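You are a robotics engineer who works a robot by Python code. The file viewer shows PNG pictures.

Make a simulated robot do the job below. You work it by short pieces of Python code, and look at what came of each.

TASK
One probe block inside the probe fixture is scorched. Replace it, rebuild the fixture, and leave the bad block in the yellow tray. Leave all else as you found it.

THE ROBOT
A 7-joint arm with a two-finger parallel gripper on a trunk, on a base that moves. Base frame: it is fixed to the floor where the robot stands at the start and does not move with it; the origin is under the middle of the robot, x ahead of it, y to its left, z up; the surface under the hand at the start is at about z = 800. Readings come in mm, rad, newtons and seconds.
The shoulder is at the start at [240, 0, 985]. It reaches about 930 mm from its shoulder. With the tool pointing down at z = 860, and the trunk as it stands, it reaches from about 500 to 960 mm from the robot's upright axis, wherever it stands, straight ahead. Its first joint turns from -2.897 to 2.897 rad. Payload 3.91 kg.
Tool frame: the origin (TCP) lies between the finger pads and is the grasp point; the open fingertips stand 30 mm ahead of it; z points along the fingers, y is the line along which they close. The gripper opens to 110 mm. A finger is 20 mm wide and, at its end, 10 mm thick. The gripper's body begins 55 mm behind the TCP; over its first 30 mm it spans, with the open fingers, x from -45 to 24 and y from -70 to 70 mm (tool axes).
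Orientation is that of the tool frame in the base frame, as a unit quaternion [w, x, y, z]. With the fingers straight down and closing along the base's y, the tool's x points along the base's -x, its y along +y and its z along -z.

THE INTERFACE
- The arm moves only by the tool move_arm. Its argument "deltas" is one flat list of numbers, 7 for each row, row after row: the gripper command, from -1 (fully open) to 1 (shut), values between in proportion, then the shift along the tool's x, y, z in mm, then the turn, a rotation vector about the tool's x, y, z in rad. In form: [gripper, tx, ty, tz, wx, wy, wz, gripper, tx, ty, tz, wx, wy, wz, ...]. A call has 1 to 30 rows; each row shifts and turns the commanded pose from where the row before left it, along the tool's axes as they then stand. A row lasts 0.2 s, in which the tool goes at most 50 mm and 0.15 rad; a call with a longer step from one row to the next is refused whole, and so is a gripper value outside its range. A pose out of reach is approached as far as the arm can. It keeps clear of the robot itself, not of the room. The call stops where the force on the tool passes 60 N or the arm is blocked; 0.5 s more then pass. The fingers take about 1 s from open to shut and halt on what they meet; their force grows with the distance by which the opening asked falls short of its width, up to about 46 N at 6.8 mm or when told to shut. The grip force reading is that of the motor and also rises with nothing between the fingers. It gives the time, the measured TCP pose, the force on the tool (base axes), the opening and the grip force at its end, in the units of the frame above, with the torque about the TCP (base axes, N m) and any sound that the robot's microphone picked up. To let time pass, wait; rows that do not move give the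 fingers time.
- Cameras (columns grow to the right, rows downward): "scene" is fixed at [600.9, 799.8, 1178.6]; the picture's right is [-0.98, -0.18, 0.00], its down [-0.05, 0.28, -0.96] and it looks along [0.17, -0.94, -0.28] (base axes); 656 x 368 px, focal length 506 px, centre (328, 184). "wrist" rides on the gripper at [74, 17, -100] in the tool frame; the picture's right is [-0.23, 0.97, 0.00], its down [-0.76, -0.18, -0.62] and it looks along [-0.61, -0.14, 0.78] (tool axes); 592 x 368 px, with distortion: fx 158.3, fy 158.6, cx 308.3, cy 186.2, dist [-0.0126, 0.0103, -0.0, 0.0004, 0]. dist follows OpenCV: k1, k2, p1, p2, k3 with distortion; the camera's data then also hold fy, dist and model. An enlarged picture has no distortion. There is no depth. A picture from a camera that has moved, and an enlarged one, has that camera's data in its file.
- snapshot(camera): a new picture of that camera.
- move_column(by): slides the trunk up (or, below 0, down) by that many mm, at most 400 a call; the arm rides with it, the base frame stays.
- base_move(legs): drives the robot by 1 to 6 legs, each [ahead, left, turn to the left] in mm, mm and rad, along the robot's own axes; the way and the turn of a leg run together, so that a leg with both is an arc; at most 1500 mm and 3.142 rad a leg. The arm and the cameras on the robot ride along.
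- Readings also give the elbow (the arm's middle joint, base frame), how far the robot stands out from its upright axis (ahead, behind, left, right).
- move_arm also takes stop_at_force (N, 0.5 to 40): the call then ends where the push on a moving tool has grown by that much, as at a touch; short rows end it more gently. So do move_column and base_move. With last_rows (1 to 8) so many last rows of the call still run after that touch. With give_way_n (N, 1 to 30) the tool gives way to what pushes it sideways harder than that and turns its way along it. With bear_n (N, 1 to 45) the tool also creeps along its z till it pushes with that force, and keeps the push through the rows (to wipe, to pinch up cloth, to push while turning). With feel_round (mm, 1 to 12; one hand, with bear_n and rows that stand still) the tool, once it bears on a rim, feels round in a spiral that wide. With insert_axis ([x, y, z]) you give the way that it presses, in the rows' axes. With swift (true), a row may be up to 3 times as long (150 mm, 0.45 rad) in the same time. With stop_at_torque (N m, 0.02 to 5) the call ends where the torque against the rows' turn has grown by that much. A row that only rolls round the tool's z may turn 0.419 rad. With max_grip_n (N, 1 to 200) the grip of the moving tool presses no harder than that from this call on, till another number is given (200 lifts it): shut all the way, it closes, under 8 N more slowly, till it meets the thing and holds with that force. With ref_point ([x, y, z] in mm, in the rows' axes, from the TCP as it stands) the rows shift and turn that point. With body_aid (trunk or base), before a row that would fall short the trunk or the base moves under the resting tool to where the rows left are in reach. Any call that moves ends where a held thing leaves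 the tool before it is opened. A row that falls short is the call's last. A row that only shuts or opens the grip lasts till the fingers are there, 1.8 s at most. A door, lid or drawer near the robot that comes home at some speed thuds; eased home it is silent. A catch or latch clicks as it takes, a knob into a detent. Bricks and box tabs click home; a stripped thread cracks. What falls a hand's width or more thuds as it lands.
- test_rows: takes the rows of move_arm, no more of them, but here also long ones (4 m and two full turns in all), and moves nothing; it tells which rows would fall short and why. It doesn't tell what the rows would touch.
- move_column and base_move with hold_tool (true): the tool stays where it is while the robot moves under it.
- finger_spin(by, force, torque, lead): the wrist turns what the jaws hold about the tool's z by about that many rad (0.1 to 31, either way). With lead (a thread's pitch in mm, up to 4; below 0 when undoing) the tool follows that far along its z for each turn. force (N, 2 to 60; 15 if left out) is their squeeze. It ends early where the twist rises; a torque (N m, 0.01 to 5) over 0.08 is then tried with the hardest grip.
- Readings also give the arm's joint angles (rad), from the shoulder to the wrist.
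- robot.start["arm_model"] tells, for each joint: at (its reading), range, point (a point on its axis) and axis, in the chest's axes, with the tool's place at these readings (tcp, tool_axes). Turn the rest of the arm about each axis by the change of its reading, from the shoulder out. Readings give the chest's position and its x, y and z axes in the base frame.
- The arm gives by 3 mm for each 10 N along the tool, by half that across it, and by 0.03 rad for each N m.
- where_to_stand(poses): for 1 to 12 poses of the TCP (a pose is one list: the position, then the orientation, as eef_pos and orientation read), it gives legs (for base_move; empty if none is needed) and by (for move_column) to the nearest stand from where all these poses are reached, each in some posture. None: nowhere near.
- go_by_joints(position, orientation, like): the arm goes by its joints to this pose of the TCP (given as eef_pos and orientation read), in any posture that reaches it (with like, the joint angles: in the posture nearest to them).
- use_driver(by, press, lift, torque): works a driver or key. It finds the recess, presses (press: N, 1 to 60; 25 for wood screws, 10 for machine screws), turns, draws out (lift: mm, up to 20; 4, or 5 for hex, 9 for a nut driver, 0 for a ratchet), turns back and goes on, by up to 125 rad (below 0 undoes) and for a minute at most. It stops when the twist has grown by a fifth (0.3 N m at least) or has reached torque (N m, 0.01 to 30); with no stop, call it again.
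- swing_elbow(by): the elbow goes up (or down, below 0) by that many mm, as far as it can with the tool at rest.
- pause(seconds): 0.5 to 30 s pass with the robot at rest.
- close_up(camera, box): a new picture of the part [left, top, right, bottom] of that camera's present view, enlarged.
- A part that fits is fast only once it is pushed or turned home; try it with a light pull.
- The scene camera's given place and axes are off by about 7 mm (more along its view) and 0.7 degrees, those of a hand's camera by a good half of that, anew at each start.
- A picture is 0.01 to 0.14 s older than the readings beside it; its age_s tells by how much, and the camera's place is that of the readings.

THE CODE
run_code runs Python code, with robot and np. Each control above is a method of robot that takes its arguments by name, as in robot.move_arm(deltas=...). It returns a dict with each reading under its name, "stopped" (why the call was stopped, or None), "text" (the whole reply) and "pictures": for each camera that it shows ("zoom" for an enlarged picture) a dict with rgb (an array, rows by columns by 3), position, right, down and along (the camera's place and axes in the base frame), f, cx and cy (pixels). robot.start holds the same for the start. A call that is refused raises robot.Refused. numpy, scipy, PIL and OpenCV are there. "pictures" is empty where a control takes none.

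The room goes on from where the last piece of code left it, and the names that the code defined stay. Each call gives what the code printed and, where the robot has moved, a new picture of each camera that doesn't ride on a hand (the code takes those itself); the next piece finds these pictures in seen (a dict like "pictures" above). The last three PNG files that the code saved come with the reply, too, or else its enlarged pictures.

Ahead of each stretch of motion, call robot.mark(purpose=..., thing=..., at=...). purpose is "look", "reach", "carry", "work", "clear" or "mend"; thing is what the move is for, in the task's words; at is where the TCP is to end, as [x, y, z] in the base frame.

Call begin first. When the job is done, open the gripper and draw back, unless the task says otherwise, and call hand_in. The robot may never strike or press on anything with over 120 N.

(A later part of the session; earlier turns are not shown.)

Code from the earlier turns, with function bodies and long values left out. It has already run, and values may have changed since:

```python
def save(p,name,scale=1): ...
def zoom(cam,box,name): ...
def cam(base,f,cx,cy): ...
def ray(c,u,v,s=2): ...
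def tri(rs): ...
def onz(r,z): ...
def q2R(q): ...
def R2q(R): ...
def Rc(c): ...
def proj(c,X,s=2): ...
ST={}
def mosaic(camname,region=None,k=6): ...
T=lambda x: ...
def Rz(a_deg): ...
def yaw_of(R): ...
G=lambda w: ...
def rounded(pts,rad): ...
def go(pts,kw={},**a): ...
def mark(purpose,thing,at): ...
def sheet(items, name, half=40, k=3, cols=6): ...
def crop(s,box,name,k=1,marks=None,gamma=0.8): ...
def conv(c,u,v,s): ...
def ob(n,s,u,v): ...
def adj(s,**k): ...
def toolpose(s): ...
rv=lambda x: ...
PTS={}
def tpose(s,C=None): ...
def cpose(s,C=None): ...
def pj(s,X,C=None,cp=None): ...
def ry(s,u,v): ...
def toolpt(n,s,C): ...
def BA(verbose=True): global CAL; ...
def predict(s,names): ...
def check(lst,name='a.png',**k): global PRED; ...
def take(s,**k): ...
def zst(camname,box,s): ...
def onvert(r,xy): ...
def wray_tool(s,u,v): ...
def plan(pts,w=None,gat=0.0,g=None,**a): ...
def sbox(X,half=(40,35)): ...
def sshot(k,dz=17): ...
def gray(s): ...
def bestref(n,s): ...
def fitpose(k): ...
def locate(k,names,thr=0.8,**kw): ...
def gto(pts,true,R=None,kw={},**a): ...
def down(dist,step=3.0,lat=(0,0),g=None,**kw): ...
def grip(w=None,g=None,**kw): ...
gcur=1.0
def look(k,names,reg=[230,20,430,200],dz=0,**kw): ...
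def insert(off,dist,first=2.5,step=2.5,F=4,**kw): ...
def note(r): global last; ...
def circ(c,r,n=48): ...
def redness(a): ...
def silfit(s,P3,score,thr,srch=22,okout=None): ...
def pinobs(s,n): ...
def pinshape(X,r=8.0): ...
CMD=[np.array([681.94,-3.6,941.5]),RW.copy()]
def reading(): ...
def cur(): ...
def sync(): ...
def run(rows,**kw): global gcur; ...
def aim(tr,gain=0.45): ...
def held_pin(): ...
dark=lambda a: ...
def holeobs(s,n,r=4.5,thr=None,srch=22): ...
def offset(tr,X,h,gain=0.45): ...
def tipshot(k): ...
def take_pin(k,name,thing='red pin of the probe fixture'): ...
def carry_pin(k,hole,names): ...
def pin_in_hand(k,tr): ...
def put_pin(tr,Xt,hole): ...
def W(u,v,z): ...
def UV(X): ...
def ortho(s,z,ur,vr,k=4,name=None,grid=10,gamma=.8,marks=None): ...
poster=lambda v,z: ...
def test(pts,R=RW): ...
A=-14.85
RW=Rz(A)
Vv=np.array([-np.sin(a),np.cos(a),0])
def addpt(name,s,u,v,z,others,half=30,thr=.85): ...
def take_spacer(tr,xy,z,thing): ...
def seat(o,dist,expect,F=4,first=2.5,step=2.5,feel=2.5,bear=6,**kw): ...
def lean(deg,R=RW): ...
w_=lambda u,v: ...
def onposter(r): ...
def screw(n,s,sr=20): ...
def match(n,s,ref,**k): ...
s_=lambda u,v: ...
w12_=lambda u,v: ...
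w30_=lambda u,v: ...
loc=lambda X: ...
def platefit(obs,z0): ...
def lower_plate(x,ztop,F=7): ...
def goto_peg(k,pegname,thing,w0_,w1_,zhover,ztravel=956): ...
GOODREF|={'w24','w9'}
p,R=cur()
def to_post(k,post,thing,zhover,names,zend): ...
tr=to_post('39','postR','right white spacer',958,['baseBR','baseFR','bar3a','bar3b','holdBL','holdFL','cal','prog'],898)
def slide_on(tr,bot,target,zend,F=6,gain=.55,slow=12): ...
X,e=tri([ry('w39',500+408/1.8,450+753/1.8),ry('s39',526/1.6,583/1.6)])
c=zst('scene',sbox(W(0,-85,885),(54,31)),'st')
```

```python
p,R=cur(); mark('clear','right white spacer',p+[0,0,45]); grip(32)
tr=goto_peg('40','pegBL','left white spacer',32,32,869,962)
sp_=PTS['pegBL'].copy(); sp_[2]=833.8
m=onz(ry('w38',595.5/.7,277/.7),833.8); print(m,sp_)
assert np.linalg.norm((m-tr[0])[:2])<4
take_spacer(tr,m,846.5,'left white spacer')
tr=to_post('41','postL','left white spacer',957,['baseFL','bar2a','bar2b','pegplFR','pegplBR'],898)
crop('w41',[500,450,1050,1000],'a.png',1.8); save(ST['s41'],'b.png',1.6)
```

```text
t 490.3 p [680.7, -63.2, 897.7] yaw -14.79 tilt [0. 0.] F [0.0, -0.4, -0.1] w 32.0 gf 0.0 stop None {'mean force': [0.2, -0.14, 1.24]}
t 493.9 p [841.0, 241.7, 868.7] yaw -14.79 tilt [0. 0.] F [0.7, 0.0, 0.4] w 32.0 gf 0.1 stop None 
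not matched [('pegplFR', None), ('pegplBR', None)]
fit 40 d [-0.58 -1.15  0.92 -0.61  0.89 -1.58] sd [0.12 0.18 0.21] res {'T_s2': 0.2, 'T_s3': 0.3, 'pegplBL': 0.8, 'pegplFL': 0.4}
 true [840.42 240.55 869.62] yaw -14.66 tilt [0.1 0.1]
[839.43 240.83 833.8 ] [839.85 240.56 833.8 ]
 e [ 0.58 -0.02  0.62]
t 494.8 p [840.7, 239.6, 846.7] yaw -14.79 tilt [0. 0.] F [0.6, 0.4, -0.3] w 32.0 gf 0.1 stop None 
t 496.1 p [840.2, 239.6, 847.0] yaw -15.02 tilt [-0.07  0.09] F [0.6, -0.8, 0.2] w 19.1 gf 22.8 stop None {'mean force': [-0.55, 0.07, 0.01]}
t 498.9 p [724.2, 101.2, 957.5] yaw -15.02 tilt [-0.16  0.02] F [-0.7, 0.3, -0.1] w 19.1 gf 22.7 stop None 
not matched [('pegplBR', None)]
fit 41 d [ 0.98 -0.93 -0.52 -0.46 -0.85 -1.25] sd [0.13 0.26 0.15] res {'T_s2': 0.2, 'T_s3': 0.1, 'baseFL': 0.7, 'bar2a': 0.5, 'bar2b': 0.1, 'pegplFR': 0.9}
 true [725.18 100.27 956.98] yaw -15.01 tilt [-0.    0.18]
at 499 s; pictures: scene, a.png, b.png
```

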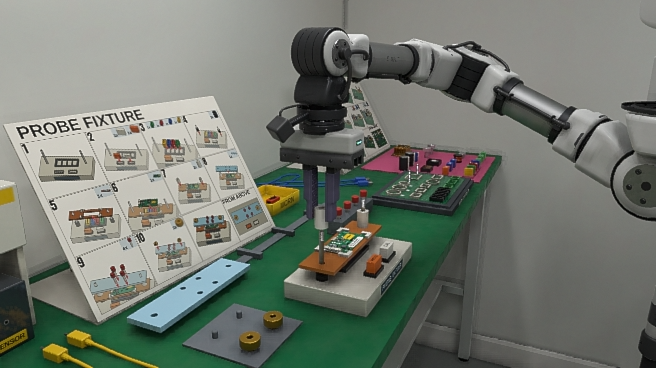

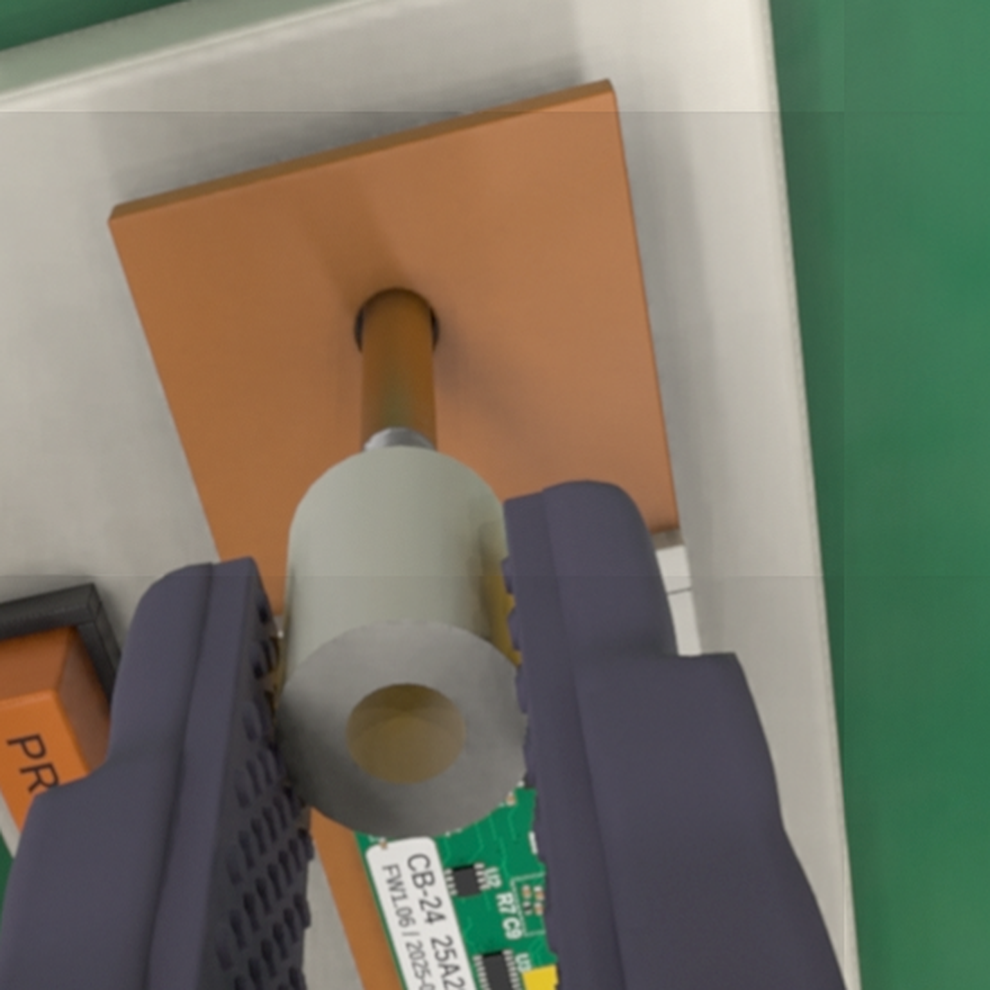

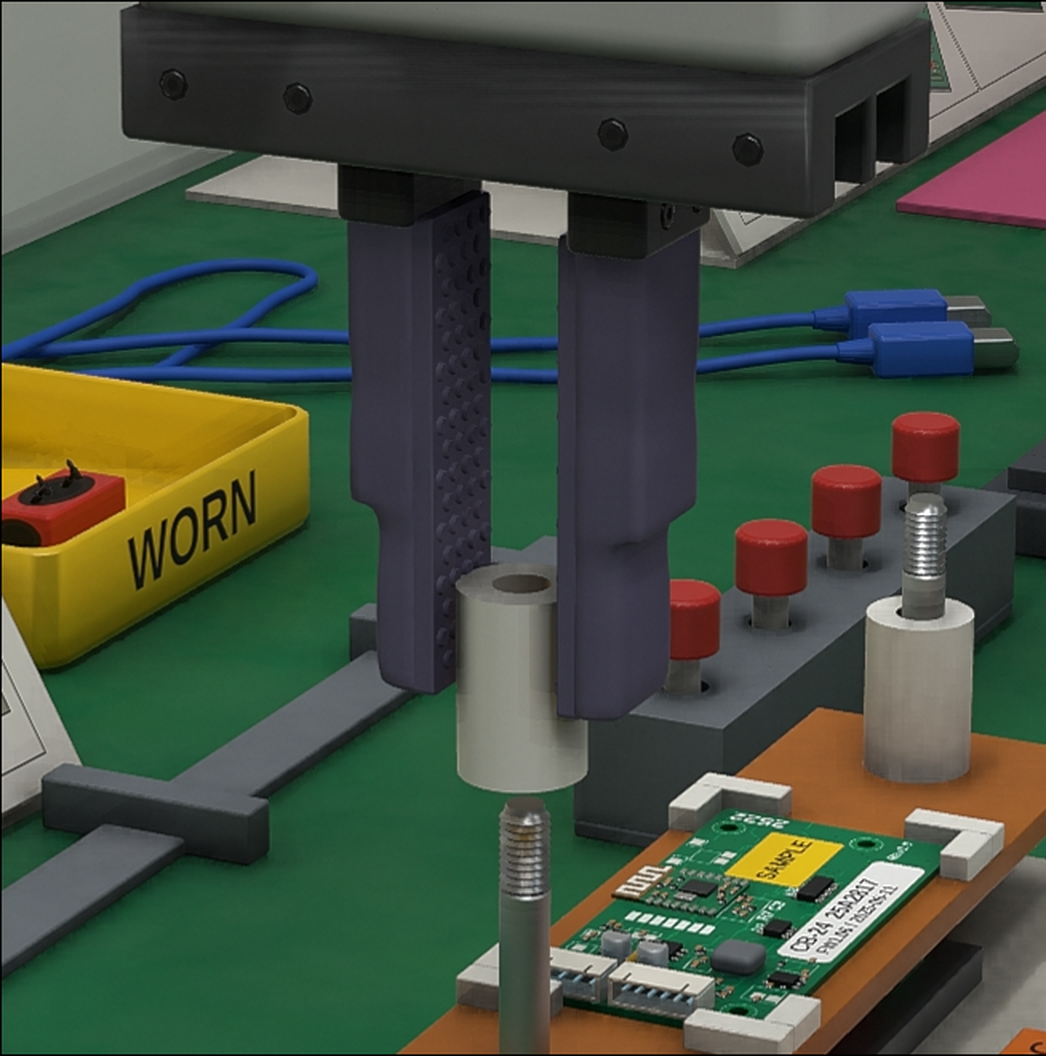

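```python
X,e=tri([ry('w41',500+406/1.8,450+734/1.8),ry('s41',522/1.6,583/1.6)]); print(X,e,tr[1].T@(X-tr[0]))
ok=slide_on(tr,X+tr[1][:,2]*30.2,PTS['postL'],855.5); assert ok
p,R=cur(); mark('clear','left white spacer',p+[0,0,45]); grip(32)
b=W(167.5,177,838); mark('reach','blue top plate of the probe fixture',b)
go([[p[0],p[1],960],[b[0],b[1],945],[b[0],b[1],860]],R=RW,w=68,gat=.4,rad=[20,60],v0=(14,60),v1=(10,50))
ST['w42']=mosaic('wrist',[140,0,440,220]); sshot('42',0); tr=locate('42',['pegplBL','pegplBR','pegBR','pegBL'],thr=.85)
save(ST['w42'],'a.png',.7); save(ST['s42'],'b.png',1.4)
```

```text
[725.41 100.98 943.98] [0.01, 0.01] [ 0.7   0.05 13.01]
 e [ 0.25 -0.4  -0.02] seen [-0.48 -0.4  -5.56] shift [-0.36 -0.59]
t 502.7 p [725.6, 98.7, 898.7] yaw -15.02 tilt [0.02 0.16] F [-0.3, 0.7, 4.4] w 19.1 gf 22.3 stop None 
 went 58.299999999999955 of 58.27664676678842
t 503.9 p [725.5, 98.7, 898.8] yaw -15.02 tilt [-0.07  0.09] F [0.0, -0.2, 0.5] w 32.1 gf 0.1 stop None {'mean force': [-0.08, -0.01, -0.22]}
t 506.7 p [911.2, 145.2, 859.2] yaw -15.02 tilt [-0.07  0.09] F [-0.4, 0.6, -0.2] w 68.0 gf 0.1 stop None 
not matched [('pegplBL', 0.62), ('pegplBR', 0.75), ('pegBR', 0.43), ('pegBL', 0.42)]
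fit 42 d [ 0.57 -0.02  0.83  0.01 -0.05 -0.08] sd [0.6  1.09 0.48] res {'T_s2': 0.2, 'T_s3': 0.1}
 true [911.77 145.18 860.03] yaw -14.90 tilt [-0.04  0.22]
at 507 s; pictures: scene, a.png, b.png
```

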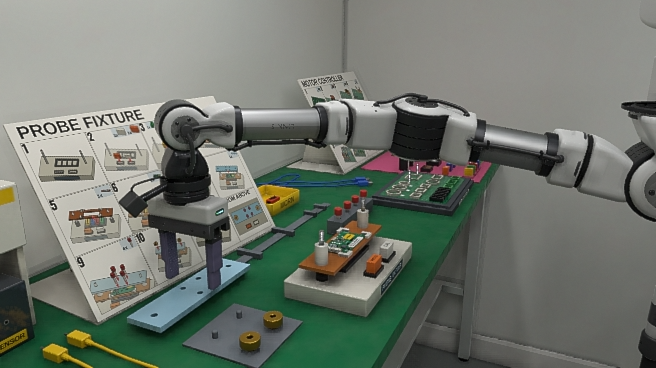

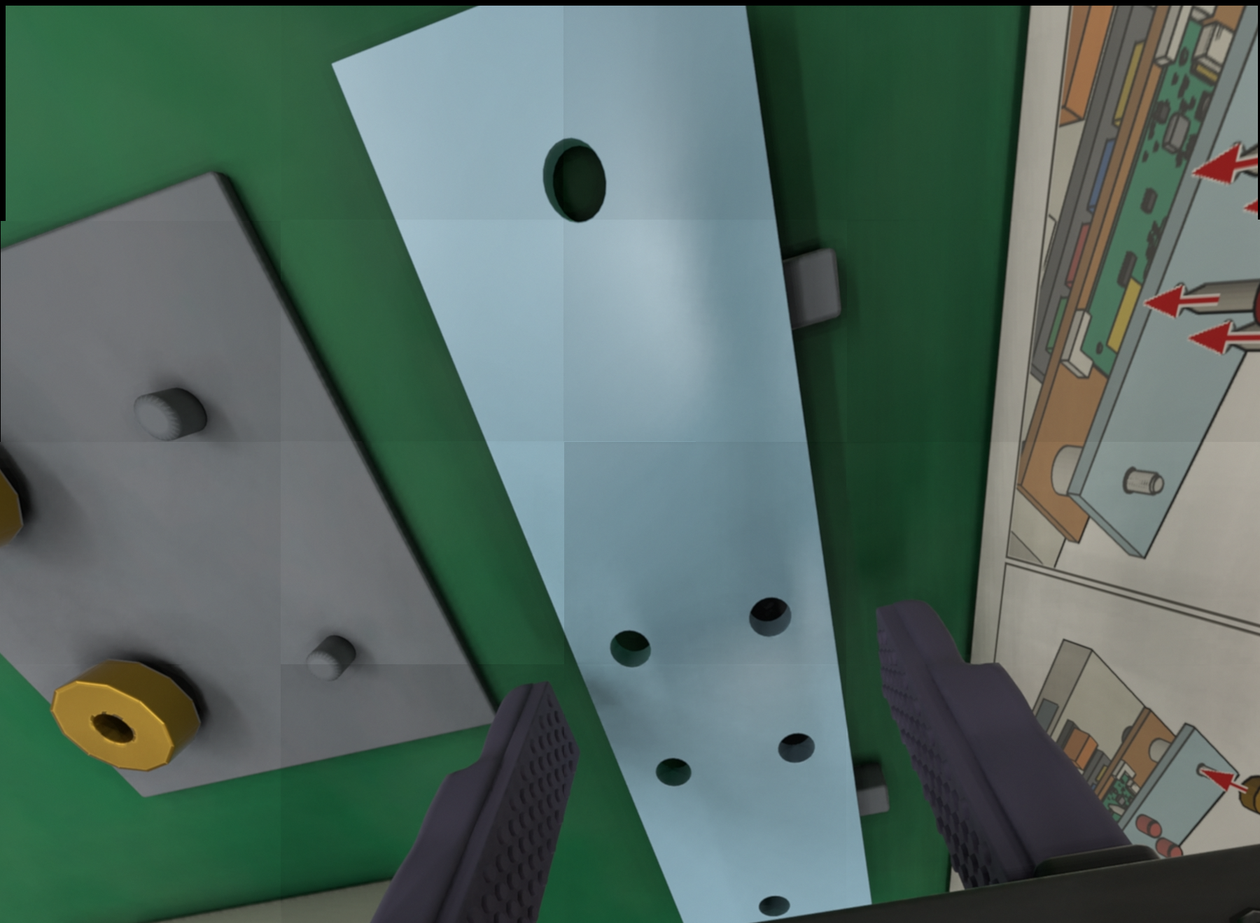

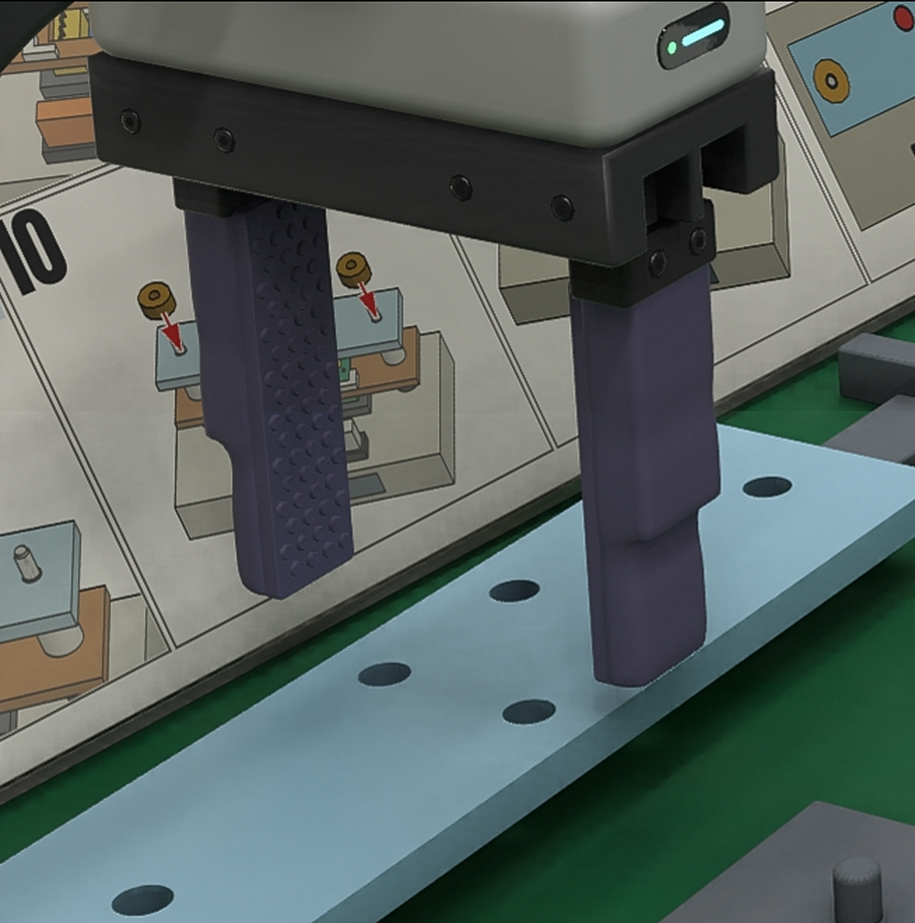

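```python
hl=onz(ry('w42',574.7/.7,181.3/.7),820.1); hr=onz(ry('w42',774/.7,906/.7),820.1); hls=onz(ry('s42',143/1.4,900/1.4),820.1)
print(UV(hl),UV(hr),UV(hls),UV(tr[0])); d=hl-hr; yaw=np.degrees(np.arctan2(-d[0],d[1])); print(yaw,np.linalg.norm(d))
cen=hl-85*d/np.linalg.norm(d); c=aim(tr); print(UV(cen+c))
go([np.r_[(cen+c)[:2],850],np.r_[(cen+c)[:2],838.4]],R=RW,v=40,rad=3)
r=grip(g=1,max_grip_n=45); assert 55<r['width']<60
p,R=cur()
mark('carry','blue top plate of the probe fixture',W(0,0,912))
go([[p[0]-4,p[1],960],W(0,0,960),W(0,0,940)],R=RW,rad=[70,18],v=170,acc=300,v0=(10,40),v1=(10,35))
ST['w43']=mosaic('wrist',[170,0,470,220]); sshot('43',0); tr=locate('43',['prog','bar2a','bar2b','bar3a','bar3b','baseFL'],thr=.8)
crop('w43',[180,0,1100,420],'a.png',1.5); save(ST['s43'],'b.png',1.6)
```

```text
[166.68 260.92 820.1 ] [167.47  92.26 820.1 ] [166.39 261.57 820.1 ] [169.26 175.99 860.03]
-14.58192393691385 168.66749454244703
 e [ 1.44 -1.43  0.03]
[166.29 176.38 820.09]
t 507.8 p [910.8, 146.0, 839.3] yaw -15.02 tilt [-0.07  0.09] F [0.6, 0.0, -0.5] w 68.0 gf 0.1 stop None 
t 509.1 p [910.8, 145.9, 839.5] yaw -15.02 tilt [-0.07  0.09] F [0.6, -0.8, 1.3] w 57.2 gf 45.7 stop None {'mean force': [0.22, 0.17, 0.18]}
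t 512.5 p [702.7, 18.4, 940.3] yaw -15.02 tilt [-0.07  0.09] F [0.0, -0.7, -0.7] w 57.2 gf 45.8 stop None 
fit 43 d [ 0.88 -0.43 -0.31 -1.04 -0.69 -0.77] sd [0.12 0.19 0.13] res {'T_s2': 0.1, 'T_s3': 0.1, 'prog': 0.5, 'bar2a': 1.4, 'bar2b': 0.3, 'bar3a': 1.2, 'bar3b': 0.9, 'baseFL': 0.1}
 true [703.58  17.97 939.99] yaw -15.06 tilt [0.04 0.15]
at 513 s; pictures: scene, a.png, b.png
```

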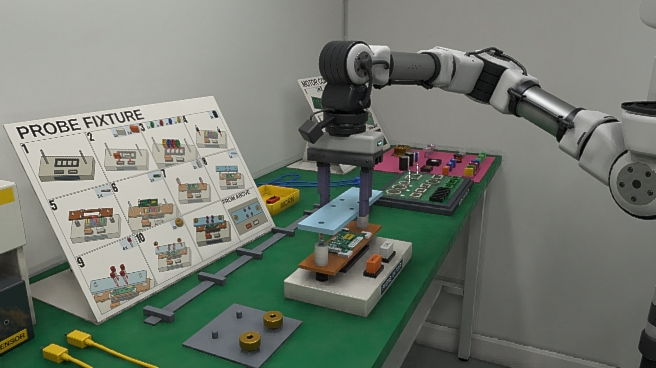

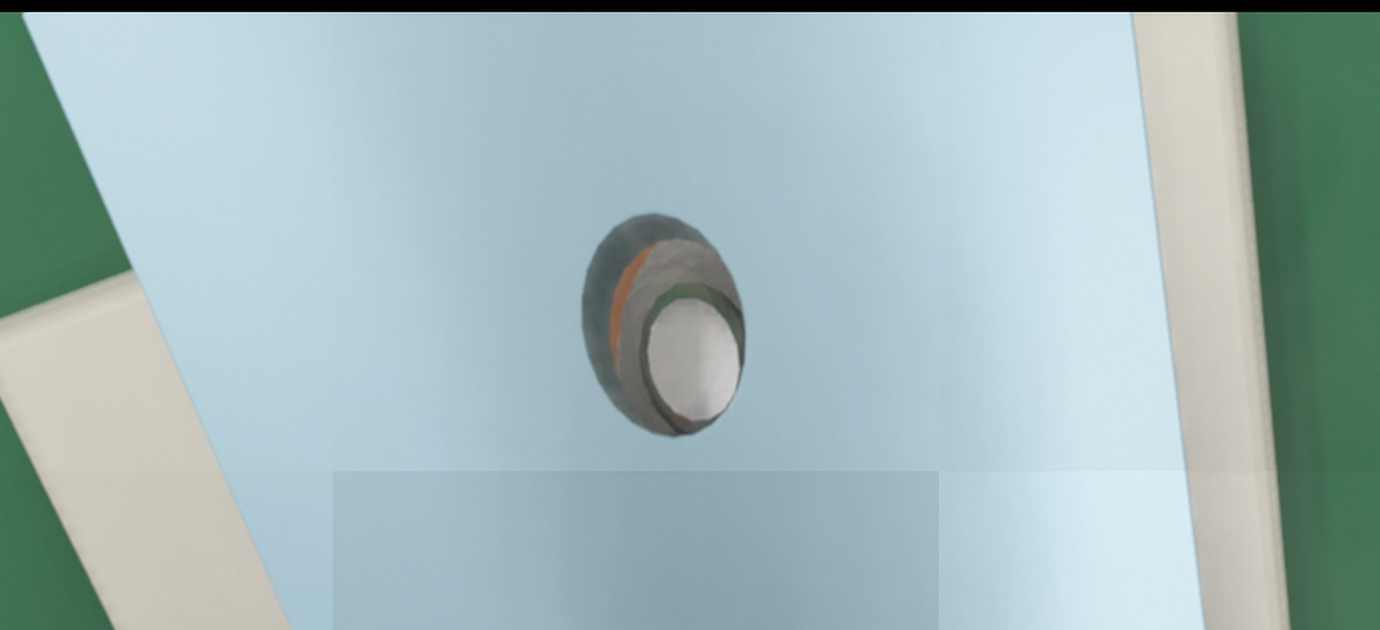

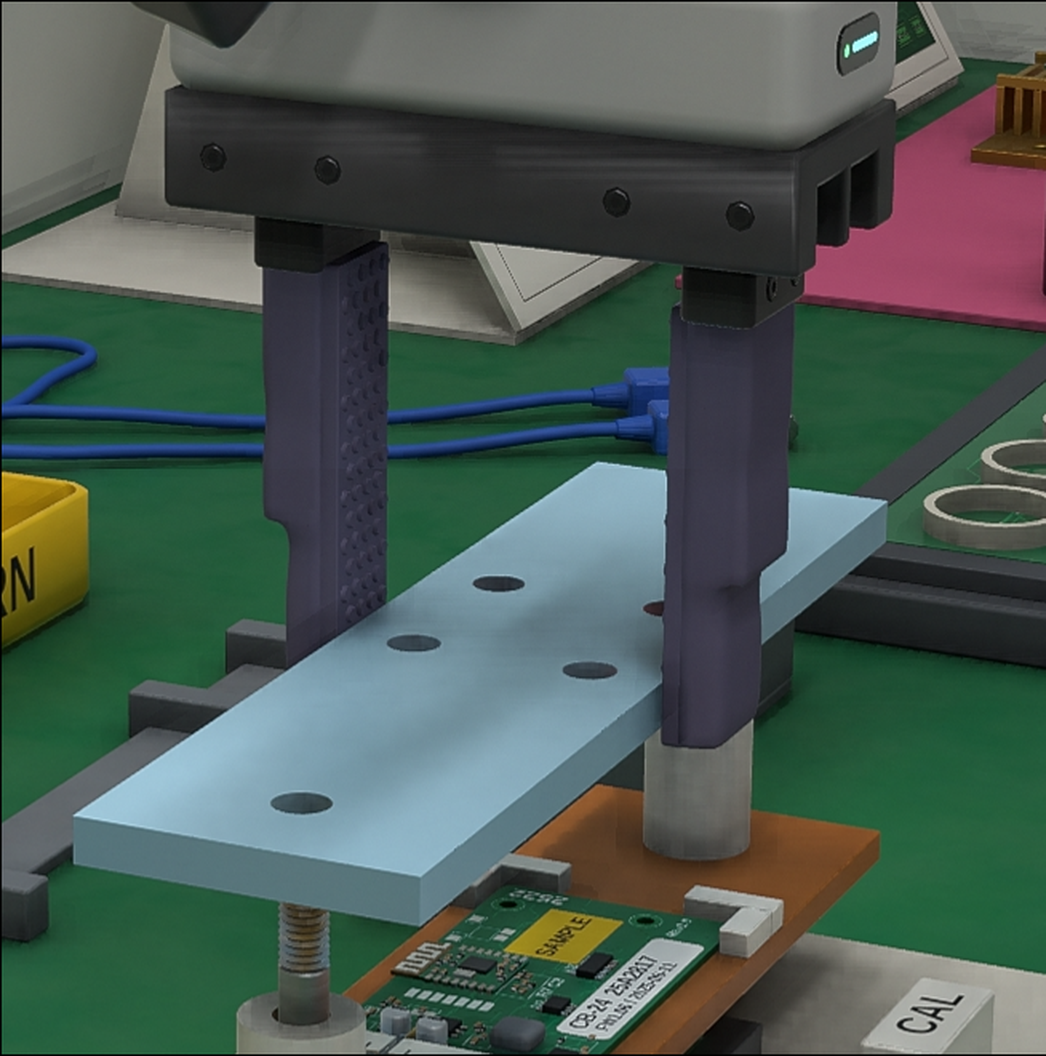

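```python
ob('postL','w43',180+693/1.5,361.5/1.5); tr=fitpose('43')
x,L,R_=platefit([('w43',(0,85,0),(180+664/1.5,328.5/1.5)),('s43',(0,85,0),(302/1.6,803/1.6)),('s43',(29,105,0),(74/1.6,817/1.6)),('s43',(-29,105,0),(420/1.6,877/1.6)),('s43',(-29,-105,0),(887/1.6,501/1.6)),('s43',(29,-105,0),(597/1.6,462/1.6))],920)
assert max(np.linalg.norm((L-PTS['postL'])[:2]),np.linalg.norm((R_-PTS['postR'])[:2]))<1.8
r=lower_plate(x,893.8)
ST['w44']=mosaic('wrist',[200,0,400,220]); sshot('44',10); tr=locate('44',['prog','baseFL','postL'],thr=.8)
save(ST['w44'],'a.png',.7); save(ST['s44'],'b.png',1.6)
```

```text
fit 43 d [ 0.94 -0.32 -0.27 -1.74 -0.31 -0.85] sd [0.09 0.1  0.12] res {'T_s2': 0.5, 'T_s3': 0.4, 'prog': 0.6, 'bar2a': 1.3, 'bar2b': 0.3, 'bar3a': 1.0, 'bar3b': 1.0, 'baseFL': 0.5, 'postL': 0.7}
 true [703.64  18.08 940.03] yaw -15.07 tilt [0.02 0.11]
 res [0.25 0.53 1.28 0.64 0.5  0.36] x [  0.66   0.37 920.74   0.06   0.85   3.08]
 holes [  0.4   85.37 920.75] [  0.92 -84.63 920.74]
 e [ 0.58 -0.36  0.03] seen [  -0.73   -0.19 -920.74] shift [-0.47 -0.35]
t 515.3 p [702.7, 18.5, 912.6] yaw -15.02 tilt [0.02 0.16] F [-1.0, -0.1, 4.5] w 57.2 gf 45.4 stop None 
 went 27.399999999999977 of 26.94069064897235
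not matched [('baseFL', None), ('postL', None)]
fit 44 d [ 0.17 -0.16  0.25  0.24 -1.53 -0.39] sd [0.15 0.21 0.21] res {'T_s2': 0.4, 'T_s3': 0.3, 'prog': 0.5}
 true [702.87  18.34 912.85] yaw -15.04 tilt [0.22 0.29]
at 515 s; pictures: scene, a.png, b.png
```

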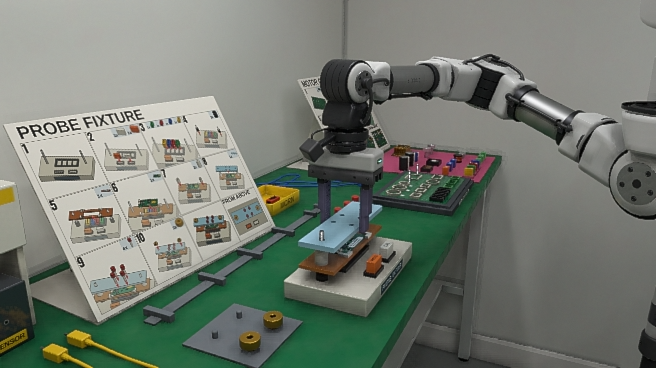

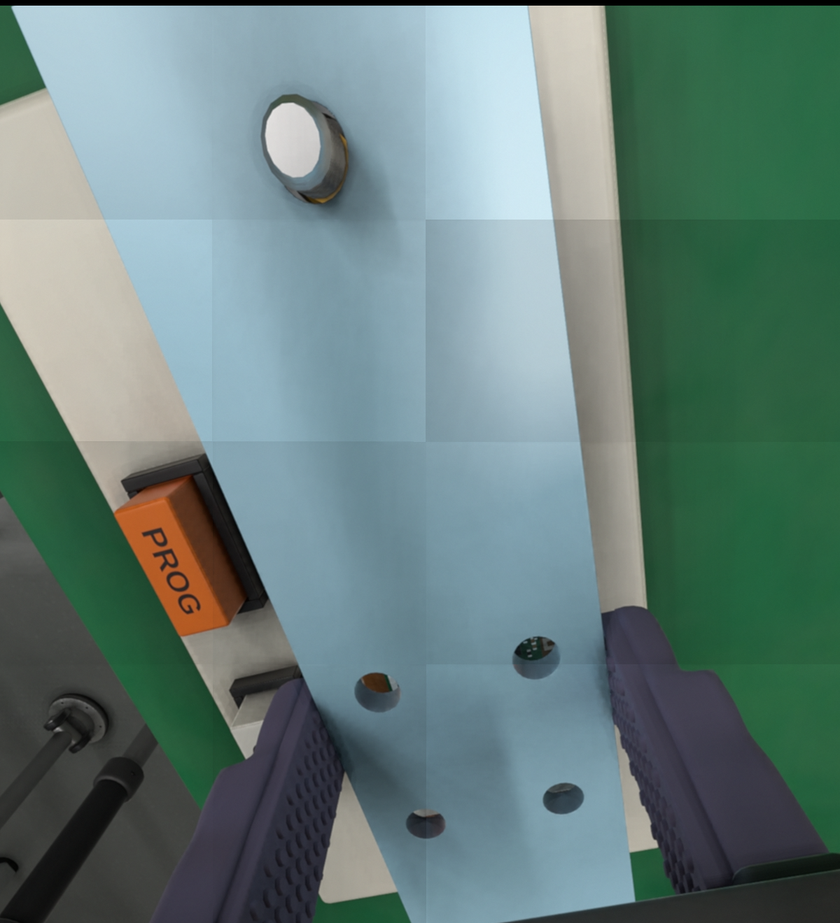

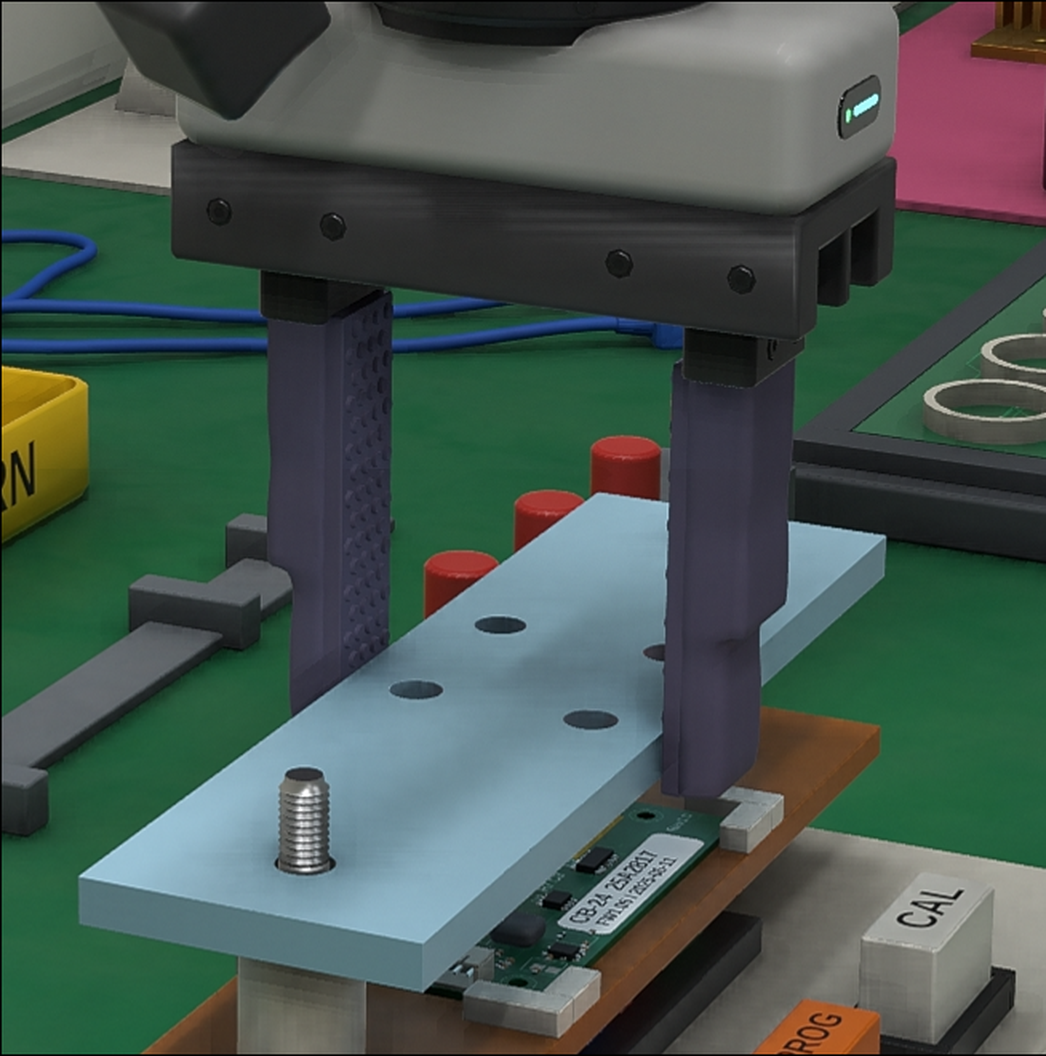

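```python
for n,uv in dict(hpinFL=(377.5,692.5),hpinBL=(536,657.5),hpinFR=(425.5,824),hpinBR=(563,798.5)).items():
    PTS[n]=onz(ry('w44',uv[0]/.7,uv[1]/.7),893.8); print(n,UV(PTS[n]))
for n,uv in dict(hpinFL=(590,720),hpinBL=(416,690),hpinBR=(500,625)).items(): print(n,UV(onz(ry('s44',uv[0]/1.6,uv[1]/1.6),893.8)))
def fetch_pin(k,hole,w_open,thing_left):
    p,R=cur(); h=PTS[hole]
    mark('clear',thing_left,p+[0,0,25]); grip(w_open)
    mark('reach','red pin of the probe fixture',[h[0],h[1],870.3])
    go([[p[0],p[1],960],[h[0],h[1],960],[h[0],h[1],886]],R=RW,w=26,gat=.4,rad=[22,55],v0=(12,55),v1=(10,50))
    ST['w'+k]=mosaic('wrist',[230,60,430,200]); sshot(k,0); locate(k,['bar5a','bar5b','bar6b','bar3a','bar3b'],thr=.92)
    for m in ['hole0','hole1','hole2'][:int(hole[-1])]: holeobs('w'+k,m,4.85)
    tr=fitpose(k); X=np.r_[h[:2],850.2]
    m=silfit('w'+k,pinshape(X),redness,0.1); print(' pin',m); X=onz(ry('w'+k,*(pj('w'+k,X)+m[0][:2])),850.2); print(' off hole',X[:2]-h[:2])
    assert m[2]<1.0 and np.linalg.norm(X[:2]-h[:2])<2.5 and np.linalg.norm((X-tr[0])[:2])<4
    X=(X+h)/2; c=aim(tr)
    go([[X[0]+c[0],X[1]+c[1],880],[X[0]+c[0],X[1]+c[1],870.3]],R=RW,v=45,rad=4)
    r=grip(g=1,max_grip_n=20); assert 13.5<r['width']<16.5
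def bring_pin(k,hp):
    p,R=cur(); h=PTS[hp]
    mark('carry','red pin of the probe fixture',[h[0],h[1],926])
    go([[p[0],p[1],1002],[h[0],h[1],1002],[h[0],h[1],967]],R=RW,rad=[60,25],v0=(30,70),v1=(10,45))
    ST['w'+k]=mosaic('wrist',[200,0,450,200]); sshot(k,-10); tr=locate(k,['prog','cal','bar2a','bar2b','bar3a','bar3b','baseFL','baseBR','postL'],thr=.85)
    Xt=pin_in_hand(k,tr); return tr,Xt
fetch_pin('45','hole0',68,'blue top plate of the probe fixture')
tr,Xt=bring_pin('46','hpinBL')
crop('w46',[450,600,1000,1150],'a.png',1.6,marks=[pj('w46',tr[0]+tr[1]@(Xt+[0,0,46.5]))]+list(pj('w46',circ(PTS['hpinBL'],4.85,16)))); save(ST['s46'],'b.png',1.3)
```

```text
hpinFL [-16.13   8.78 893.8 ]
hpinBL [ 15.75   8.89 893.8 ]
hpinFR [-16.06 -27.07 893.8 ]
hpinBR [ 15.85 -27.06 893.8 ]
hpinFL [-16.18   8.98 893.8 ]
hpinBL [ 15.83   8.62 893.8 ]
hpinBR [ 16.04 -27.54 893.8 ]
t 516.5 p [702.8, 18.5, 912.6] yaw -15.02 tilt [-0.05  0.25] F [0.3, 0.9, -0.8] w 68.4 gf 0.2 stop None {'mean force': [0.26, -0.3, 0.03]}
t 519.1 p [740.0, -166.9, 888.3] yaw -14.95 tilt [-0.05  0.25] F [0.6, 0.1, 0.1] w 26.3 gf 0.1 stop None 
not matched [('bar5b', 0.9), ('bar6b', None), ('bar3a', None)]
fit 45 d [ 0.44  0.09 -0.76 -0.48  0.18 -2.2 ] sd [0.14 0.25 0.23] res {'T_s2': 0.4, 'T_s3': 0.3, 'bar5a': 0.9, 'bar3b': 0.4}
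 true [ 740.44 -166.81  887.54] yaw -15.04 tilt [0.06 0.23]
fit 45 d [ 0.44  0.09 -0.76 -0.48  0.18 -2.2 ] sd [0.14 0.25 0.23] res {'T_s2': 0.4, 'T_s3': 0.3, 'bar5a': 0.9, 'bar3b': 0.4}
 true [ 740.44 -166.81  887.54] yaw -15.04 tilt [0.06 0.23]
 pin (array([ 3.06, -1.68,  1.35]), 120, 0.3197428682276566)
 off hole [0.56 0.03]
 e [-0.98  0.8   1.54]
t 520.1 p [741.4, -168.5, 871.0] yaw -14.95 tilt [-0.07  0.09] F [-0.7, 0.0, 0.5] w 26.3 gf 0.0 stop None 
t 521.5 p [741.4, -168.5, 871.0] yaw -14.95 tilt [-0.07  0.09] F [-0.5, 0.3, 0.5] w 14.7 gf 18.3 stop None {'mean force': [-0.15, 0.05, -0.18]}
t 524.5 p [721.1, 23.5, 969.1] yaw -14.95 tilt [-0.07  0.09] F [-1.1, 0.5, -0.1] w 14.7 gf 18.3 stop None 
not matched [('baseBR', 0.53)]
fit 46 d [-0.06 -0.05 -0.9  -2.65  0.72 -1.83] sd [0.11 0.15 0.13] res {'T_s2': 0.2, 'T_s3': 0.2, 'prog': 0.4, 'cal': 0.7, 'bar2a': 1.2, 'bar2b': 0.0, 'bar3a': 1.1, 'bar3b': 1.2, 'baseFL': 0.3, 'postL': 0.7}
 true [721.04  23.45 968.2 ] yaw -14.99 tilt [0.04 0.22]
 head in tool [ 0.02 -0.2  20.  ] (array([-1.42,  0.15, -0.31]), 96, 0.4731541361524275)
at 524 s; pictures: scene, a.png, b.png
```

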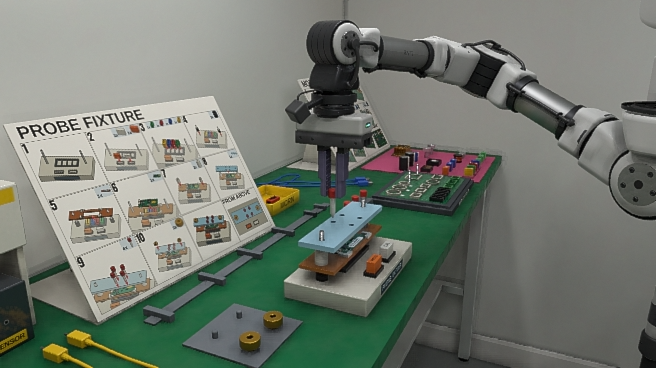

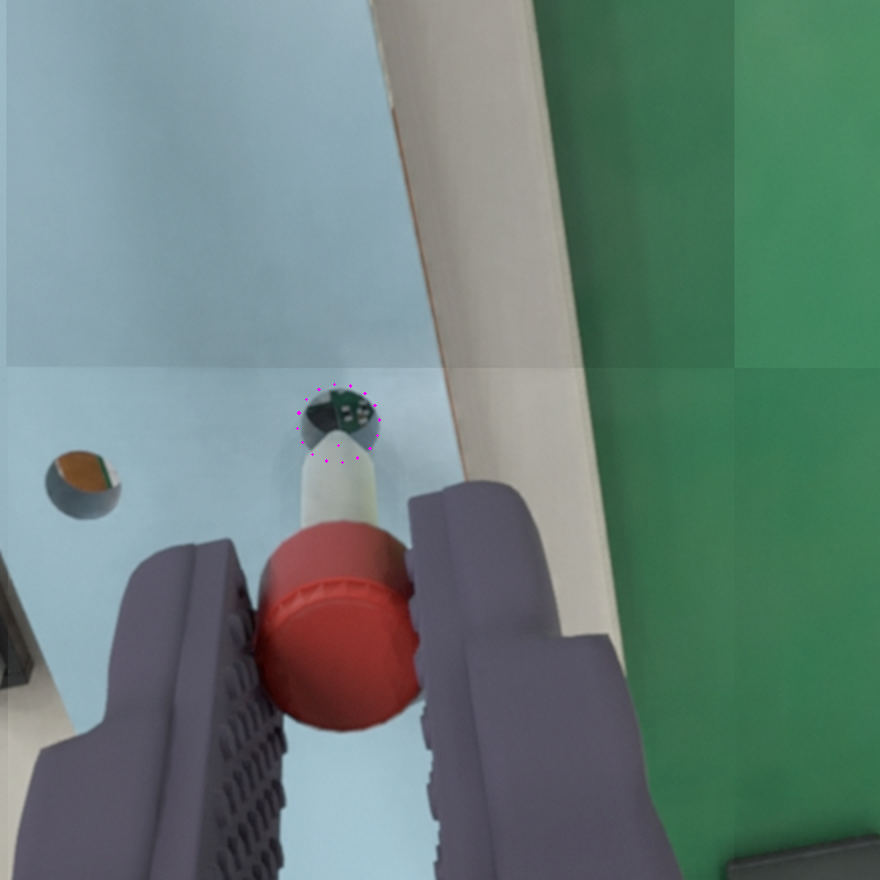

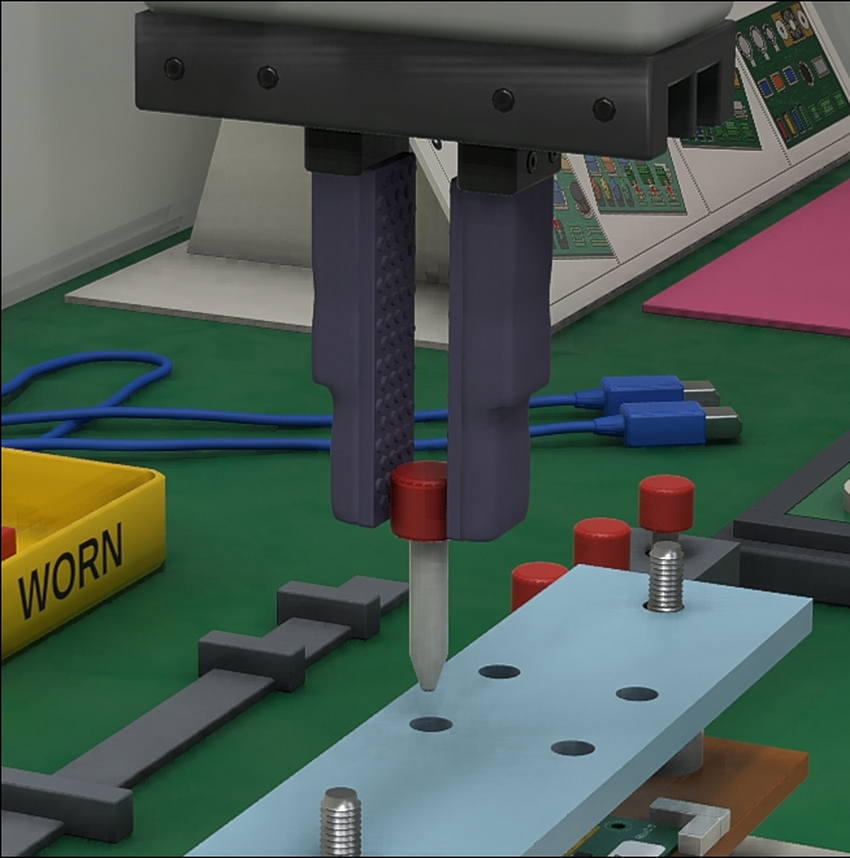

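```python
GOODREF|={'w46','w18'}
for n in('hpinFL','hpinBL','hpinFR','hpinBR'): PTS[n]=PTS[n]-Vv*0.25
def home_pin(tr,Xt,hp):
    X=tr[0]+tr[1]@(Xt+[.5,0.1,47.5]); o=offset(tr,X,PTS[hp],gain=.5); assert np.linalg.norm(o)<4
    dist=tr[0][2]-926.2; p,R=cur(); steps=[2.2,2.2,3,3,3]; rest=dist+1.2-sum(steps)-4; steps+=[rest/5]*5+[2,2]
    rows=[[gcur,*(R.T@np.array([o[0]*(i==0),o[1]*(i==0),-s])),0,0,0] for i,s in enumerate(steps)]
    r=run(rows,stop_at_force=6); assert r['eef_pos'][2]<929.5,'not down'
home_pin(tr,Xt,'hpinBL')
fetch_pin('47','hole1',22,'red pin of the probe fixture')
tr,Xt=bring_pin('48','hpinFL')
crop('w48',[450,600,1000,1150],'a.png',1.2,marks=[pj('w48',tr[0]+tr[1]@(Xt+[0,0,46.5]))]+list(pj('w48',circ(PTS['hpinFL'],4.85,16)))); crop('s48',[130,300,600,660],'b.png',1.8)
```

```text
e [0.48 0.45 1.2 ] seen [-0.62 -1.47 -6.9 ] shift [-0.38 -1.25]
t 527.2 p [720.9, 20.4, 926.3] yaw -14.95 tilt [0.02 0.16] F [-0.2, 0.0, 2.3] w 14.7 gf 17.9 stop None 
t 528.2 p [721.8, 21.2, 924.9] yaw -14.95 tilt [0.02 0.16] F [0.1, -0.5, 0.0] w 21.8 gf 0.0 stop None {'mean force': [-0.1, -0.29, 1.83]}
t 530.9 p [729.0, -210.2, 887.3] yaw -14.95 tilt [0.02 0.16] F [-0.2, -0.8, 0.6] w 25.9 gf 0.0 stop None 
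not matched [('bar3a', None), ('bar3b', None)]
fit 47 d [0.   0.3  0.67 0.55 0.43 0.5 ] sd [0.16 0.38 0.29] res {'T_s2': 0.2, 'T_s3': 0.3, 'bar5a': 1.5, 'bar5b': 1.0, 'bar6b': 0.4}
 true [ 729.   -209.9   887.97] yaw -14.85 tilt [0.16 0.27]
  hole0 (array([-1.24, -0.91, -0.07]), 120, 0.07831617446592846)
fit 47 d [0.07 0.09 0.54 1.16 0.52 0.57] sd [0.11 0.18 0.21] res {'T_s2': 0.4, 'T_s3': 0.4, 'bar5a': 1.6, 'bar5b': 0.9, 'bar6b': 0.3, 'hole0': 0.3}
 true [ 729.07 -210.11  887.84] yaw -14.85 tilt [0.16 0.3 ]
 pin (array([0.41, 4.85, 1.12]), 120, 0.2986867134275918)
 off hole [-0.34 -0.79]
 e [-0.81  0.85  1.84]
t 531.9 p [730.3, -212.1, 869.5] yaw -14.95 tilt [0.02 0.16] F [0.4, 0.2, -0.4] w 25.9 gf 0.1 stop None 
t 533.1 p [730.3, -212.0, 869.4] yaw -14.95 tilt [0.02 0.16] F [-0.1, 0.2, 0.3] w 14.9 gf 17.6 stop None {'mean force': [-0.21, -0.08, 0.03]}
t 536.4 p [690.6, 30.0, 967.9] yaw -14.95 tilt [0.02 0.16] F [-0.5, 0.7, -0.3] w 14.9 gf 17.4 stop None 
not matched [('cal', 0.78)]
fit 48 d [-0.01  0.16 -0.28 -0.78 -1.55 -1.06] sd [0.1  0.13 0.14] res {'T_s2': 0.6, 'T_s3': 0.5, 'prog': 0.8, 'bar2a': 0.8, 'bar2b': 0.2, 'bar3a': 1.0, 'bar3b': 1.4, 'baseFL': 0.7, 'baseBR': 0.9, 'postL': 0.4}
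 true [690.59  30.16 967.62] yaw -14.94 tilt [0.17 0.24]
 head in tool [-0.52 -0.4  20.  ] (array([-1.89,  3.57,  0.04]), 100, 0.5149600054868724)
at 536 s; pictures: scene, a.png, b.png
```

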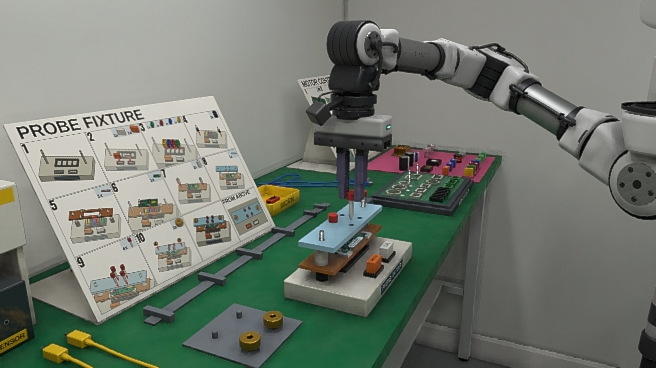

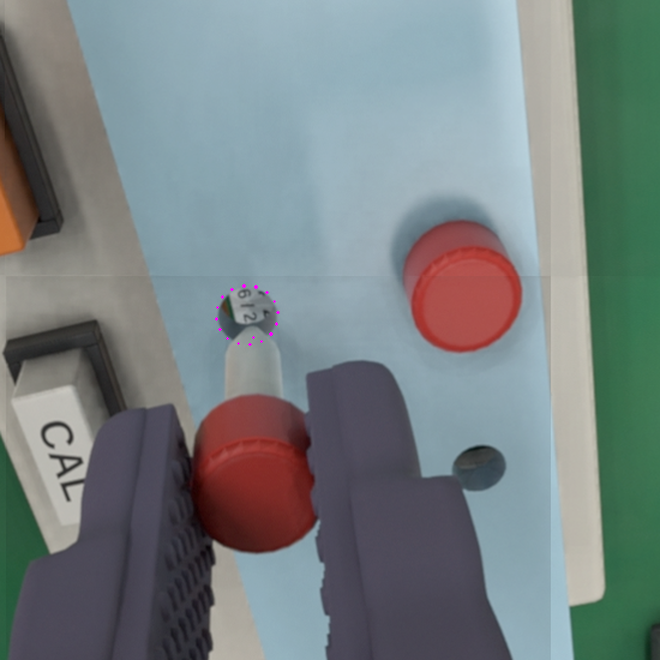

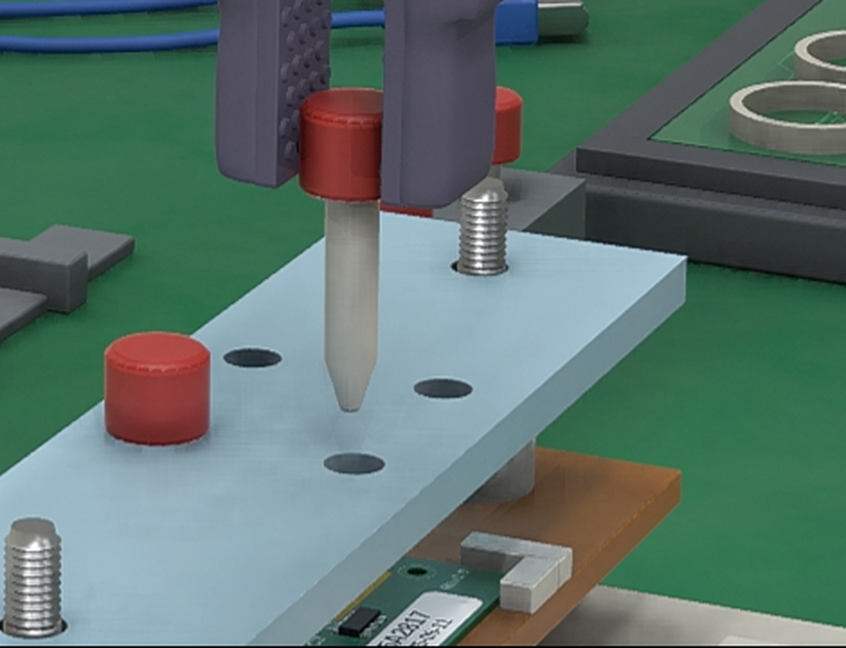

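```python
home_pin(tr,Xt,'hpinFL')
fetch_pin('49','hole2',21,'red pin of the probe fixture')
tr,Xt=bring_pin('50','hpinBR')
crop('w50',[350,500,1000,1150],'a.png',1.1,marks=[pj('w50',tr[0]+tr[1]@(Xt+[0,0,46.5]))]+list(pj('w50',circ(PTS['hpinBR'],4.85,16)))); crop('s50',[130,300,600,660],'b.png',1.8)
```

```text
e [ 0.94 -0.67  0.62] seen [-0.85  0.33 -6.32] shift [-0.38 -0.01]
t 539.2 p [689.8, 30.7, 924.4] yaw -14.95 tilt [0.02 0.16] F [-0.6, 0.2, 0.4] w 14.9 gf 17.3 stop None 
t 540.3 p [690.3, 30.5, 924.3] yaw -14.95 tilt [0.02 0.16] F [-0.1, 0.7, 0.3] w 25.9 gf 0.2 stop None {'mean force': [0.12, -0.1, 0.24]}
t 543.4 p [718.9, -255.7, 885.8] yaw -14.95 tilt [-0.03  0.41] F [0.4, -0.1, -0.2] w 25.9 gf 0.1 stop None 
not matched [('bar3a', None), ('bar3b', None)]
fit 49 d [ 0.04  0.55 -0.39  0.23 -0.62  0.27] sd [0.14 0.27 0.26] res {'T_s2': 0.3, 'T_s3': 0.1, 'bar5a': 0.2, 'bar5b': 0.2, 'bar6b': 0.2}
 true [ 718.94 -255.15  885.41] yaw -14.77 tilt [0.22 0.41]
  hole1 (array([ 1.88,  1.82, -0.01]), 120, 0.20018672624089784)
fit 49 d [-0.06  0.85 -0.2  -0.63 -0.91 -0.81] sd [0.12 0.18 0.23] res {'T_s2': 0.4, 'T_s3': 0.2, 'bar5a': 0.6, 'bar5b': 0.5, 'bar6b': 0.6, 'hole1': 0.9}
 true [ 718.84 -254.85  885.6 ] yaw -14.84 tilt [0.23 0.36]
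 pin (array([ 1.15, -0.27,  1.23]), 120, 0.29026135171183015)
 off hole [ 0.18 -0.04]
 e [ 0.51 -0.48 -0.4 ]
t 544.3 p [719.2, -255.5, 869.9] yaw -14.95 tilt [-0.03  0.41] F [-0.7, -0.4, -0.1] w 25.9 gf 0.2 stop None 
t 545.5 p [719.0, -255.6, 870.0] yaw -14.95 tilt [-0.03  0.41] F [0.3, -0.5, -0.5] w 14.9 gf 17.8 stop None {'mean force': [-0.03, 0.08, 0.01]}
t 548.7 p [712.8, -13.7, 966.7] yaw -14.95 tilt [-0.03  0.41] F [-0.6, 0.0, 0.6] w 14.9 gf 17.1 stop None 
not matched [('baseFL', None), ('postL', None)]
fit 50 d [-1.01  1.33  0.1  -1.79 -0.21 -1.25] sd [0.14 0.26 0.15] res {'T_s2': 0.3, 'T_s3': 0.2, 'prog': 1.1, 'cal': 0.5, 'bar2a': 3.3, 'bar2b': 0.1, 'bar3a': 0.7, 'bar3b': 1.4, 'baseBR': 32.8}
 true [711.79 -12.37 966.8 ] yaw -14.88 tilt [0.19 0.34]
 head in tool [-0.11 -0.2  20.  ] (array([-1.21,  0.91, -0.61]), 97, 0.5229901561304893)
at 549 s; pictures: scene, a.png, b.png
```

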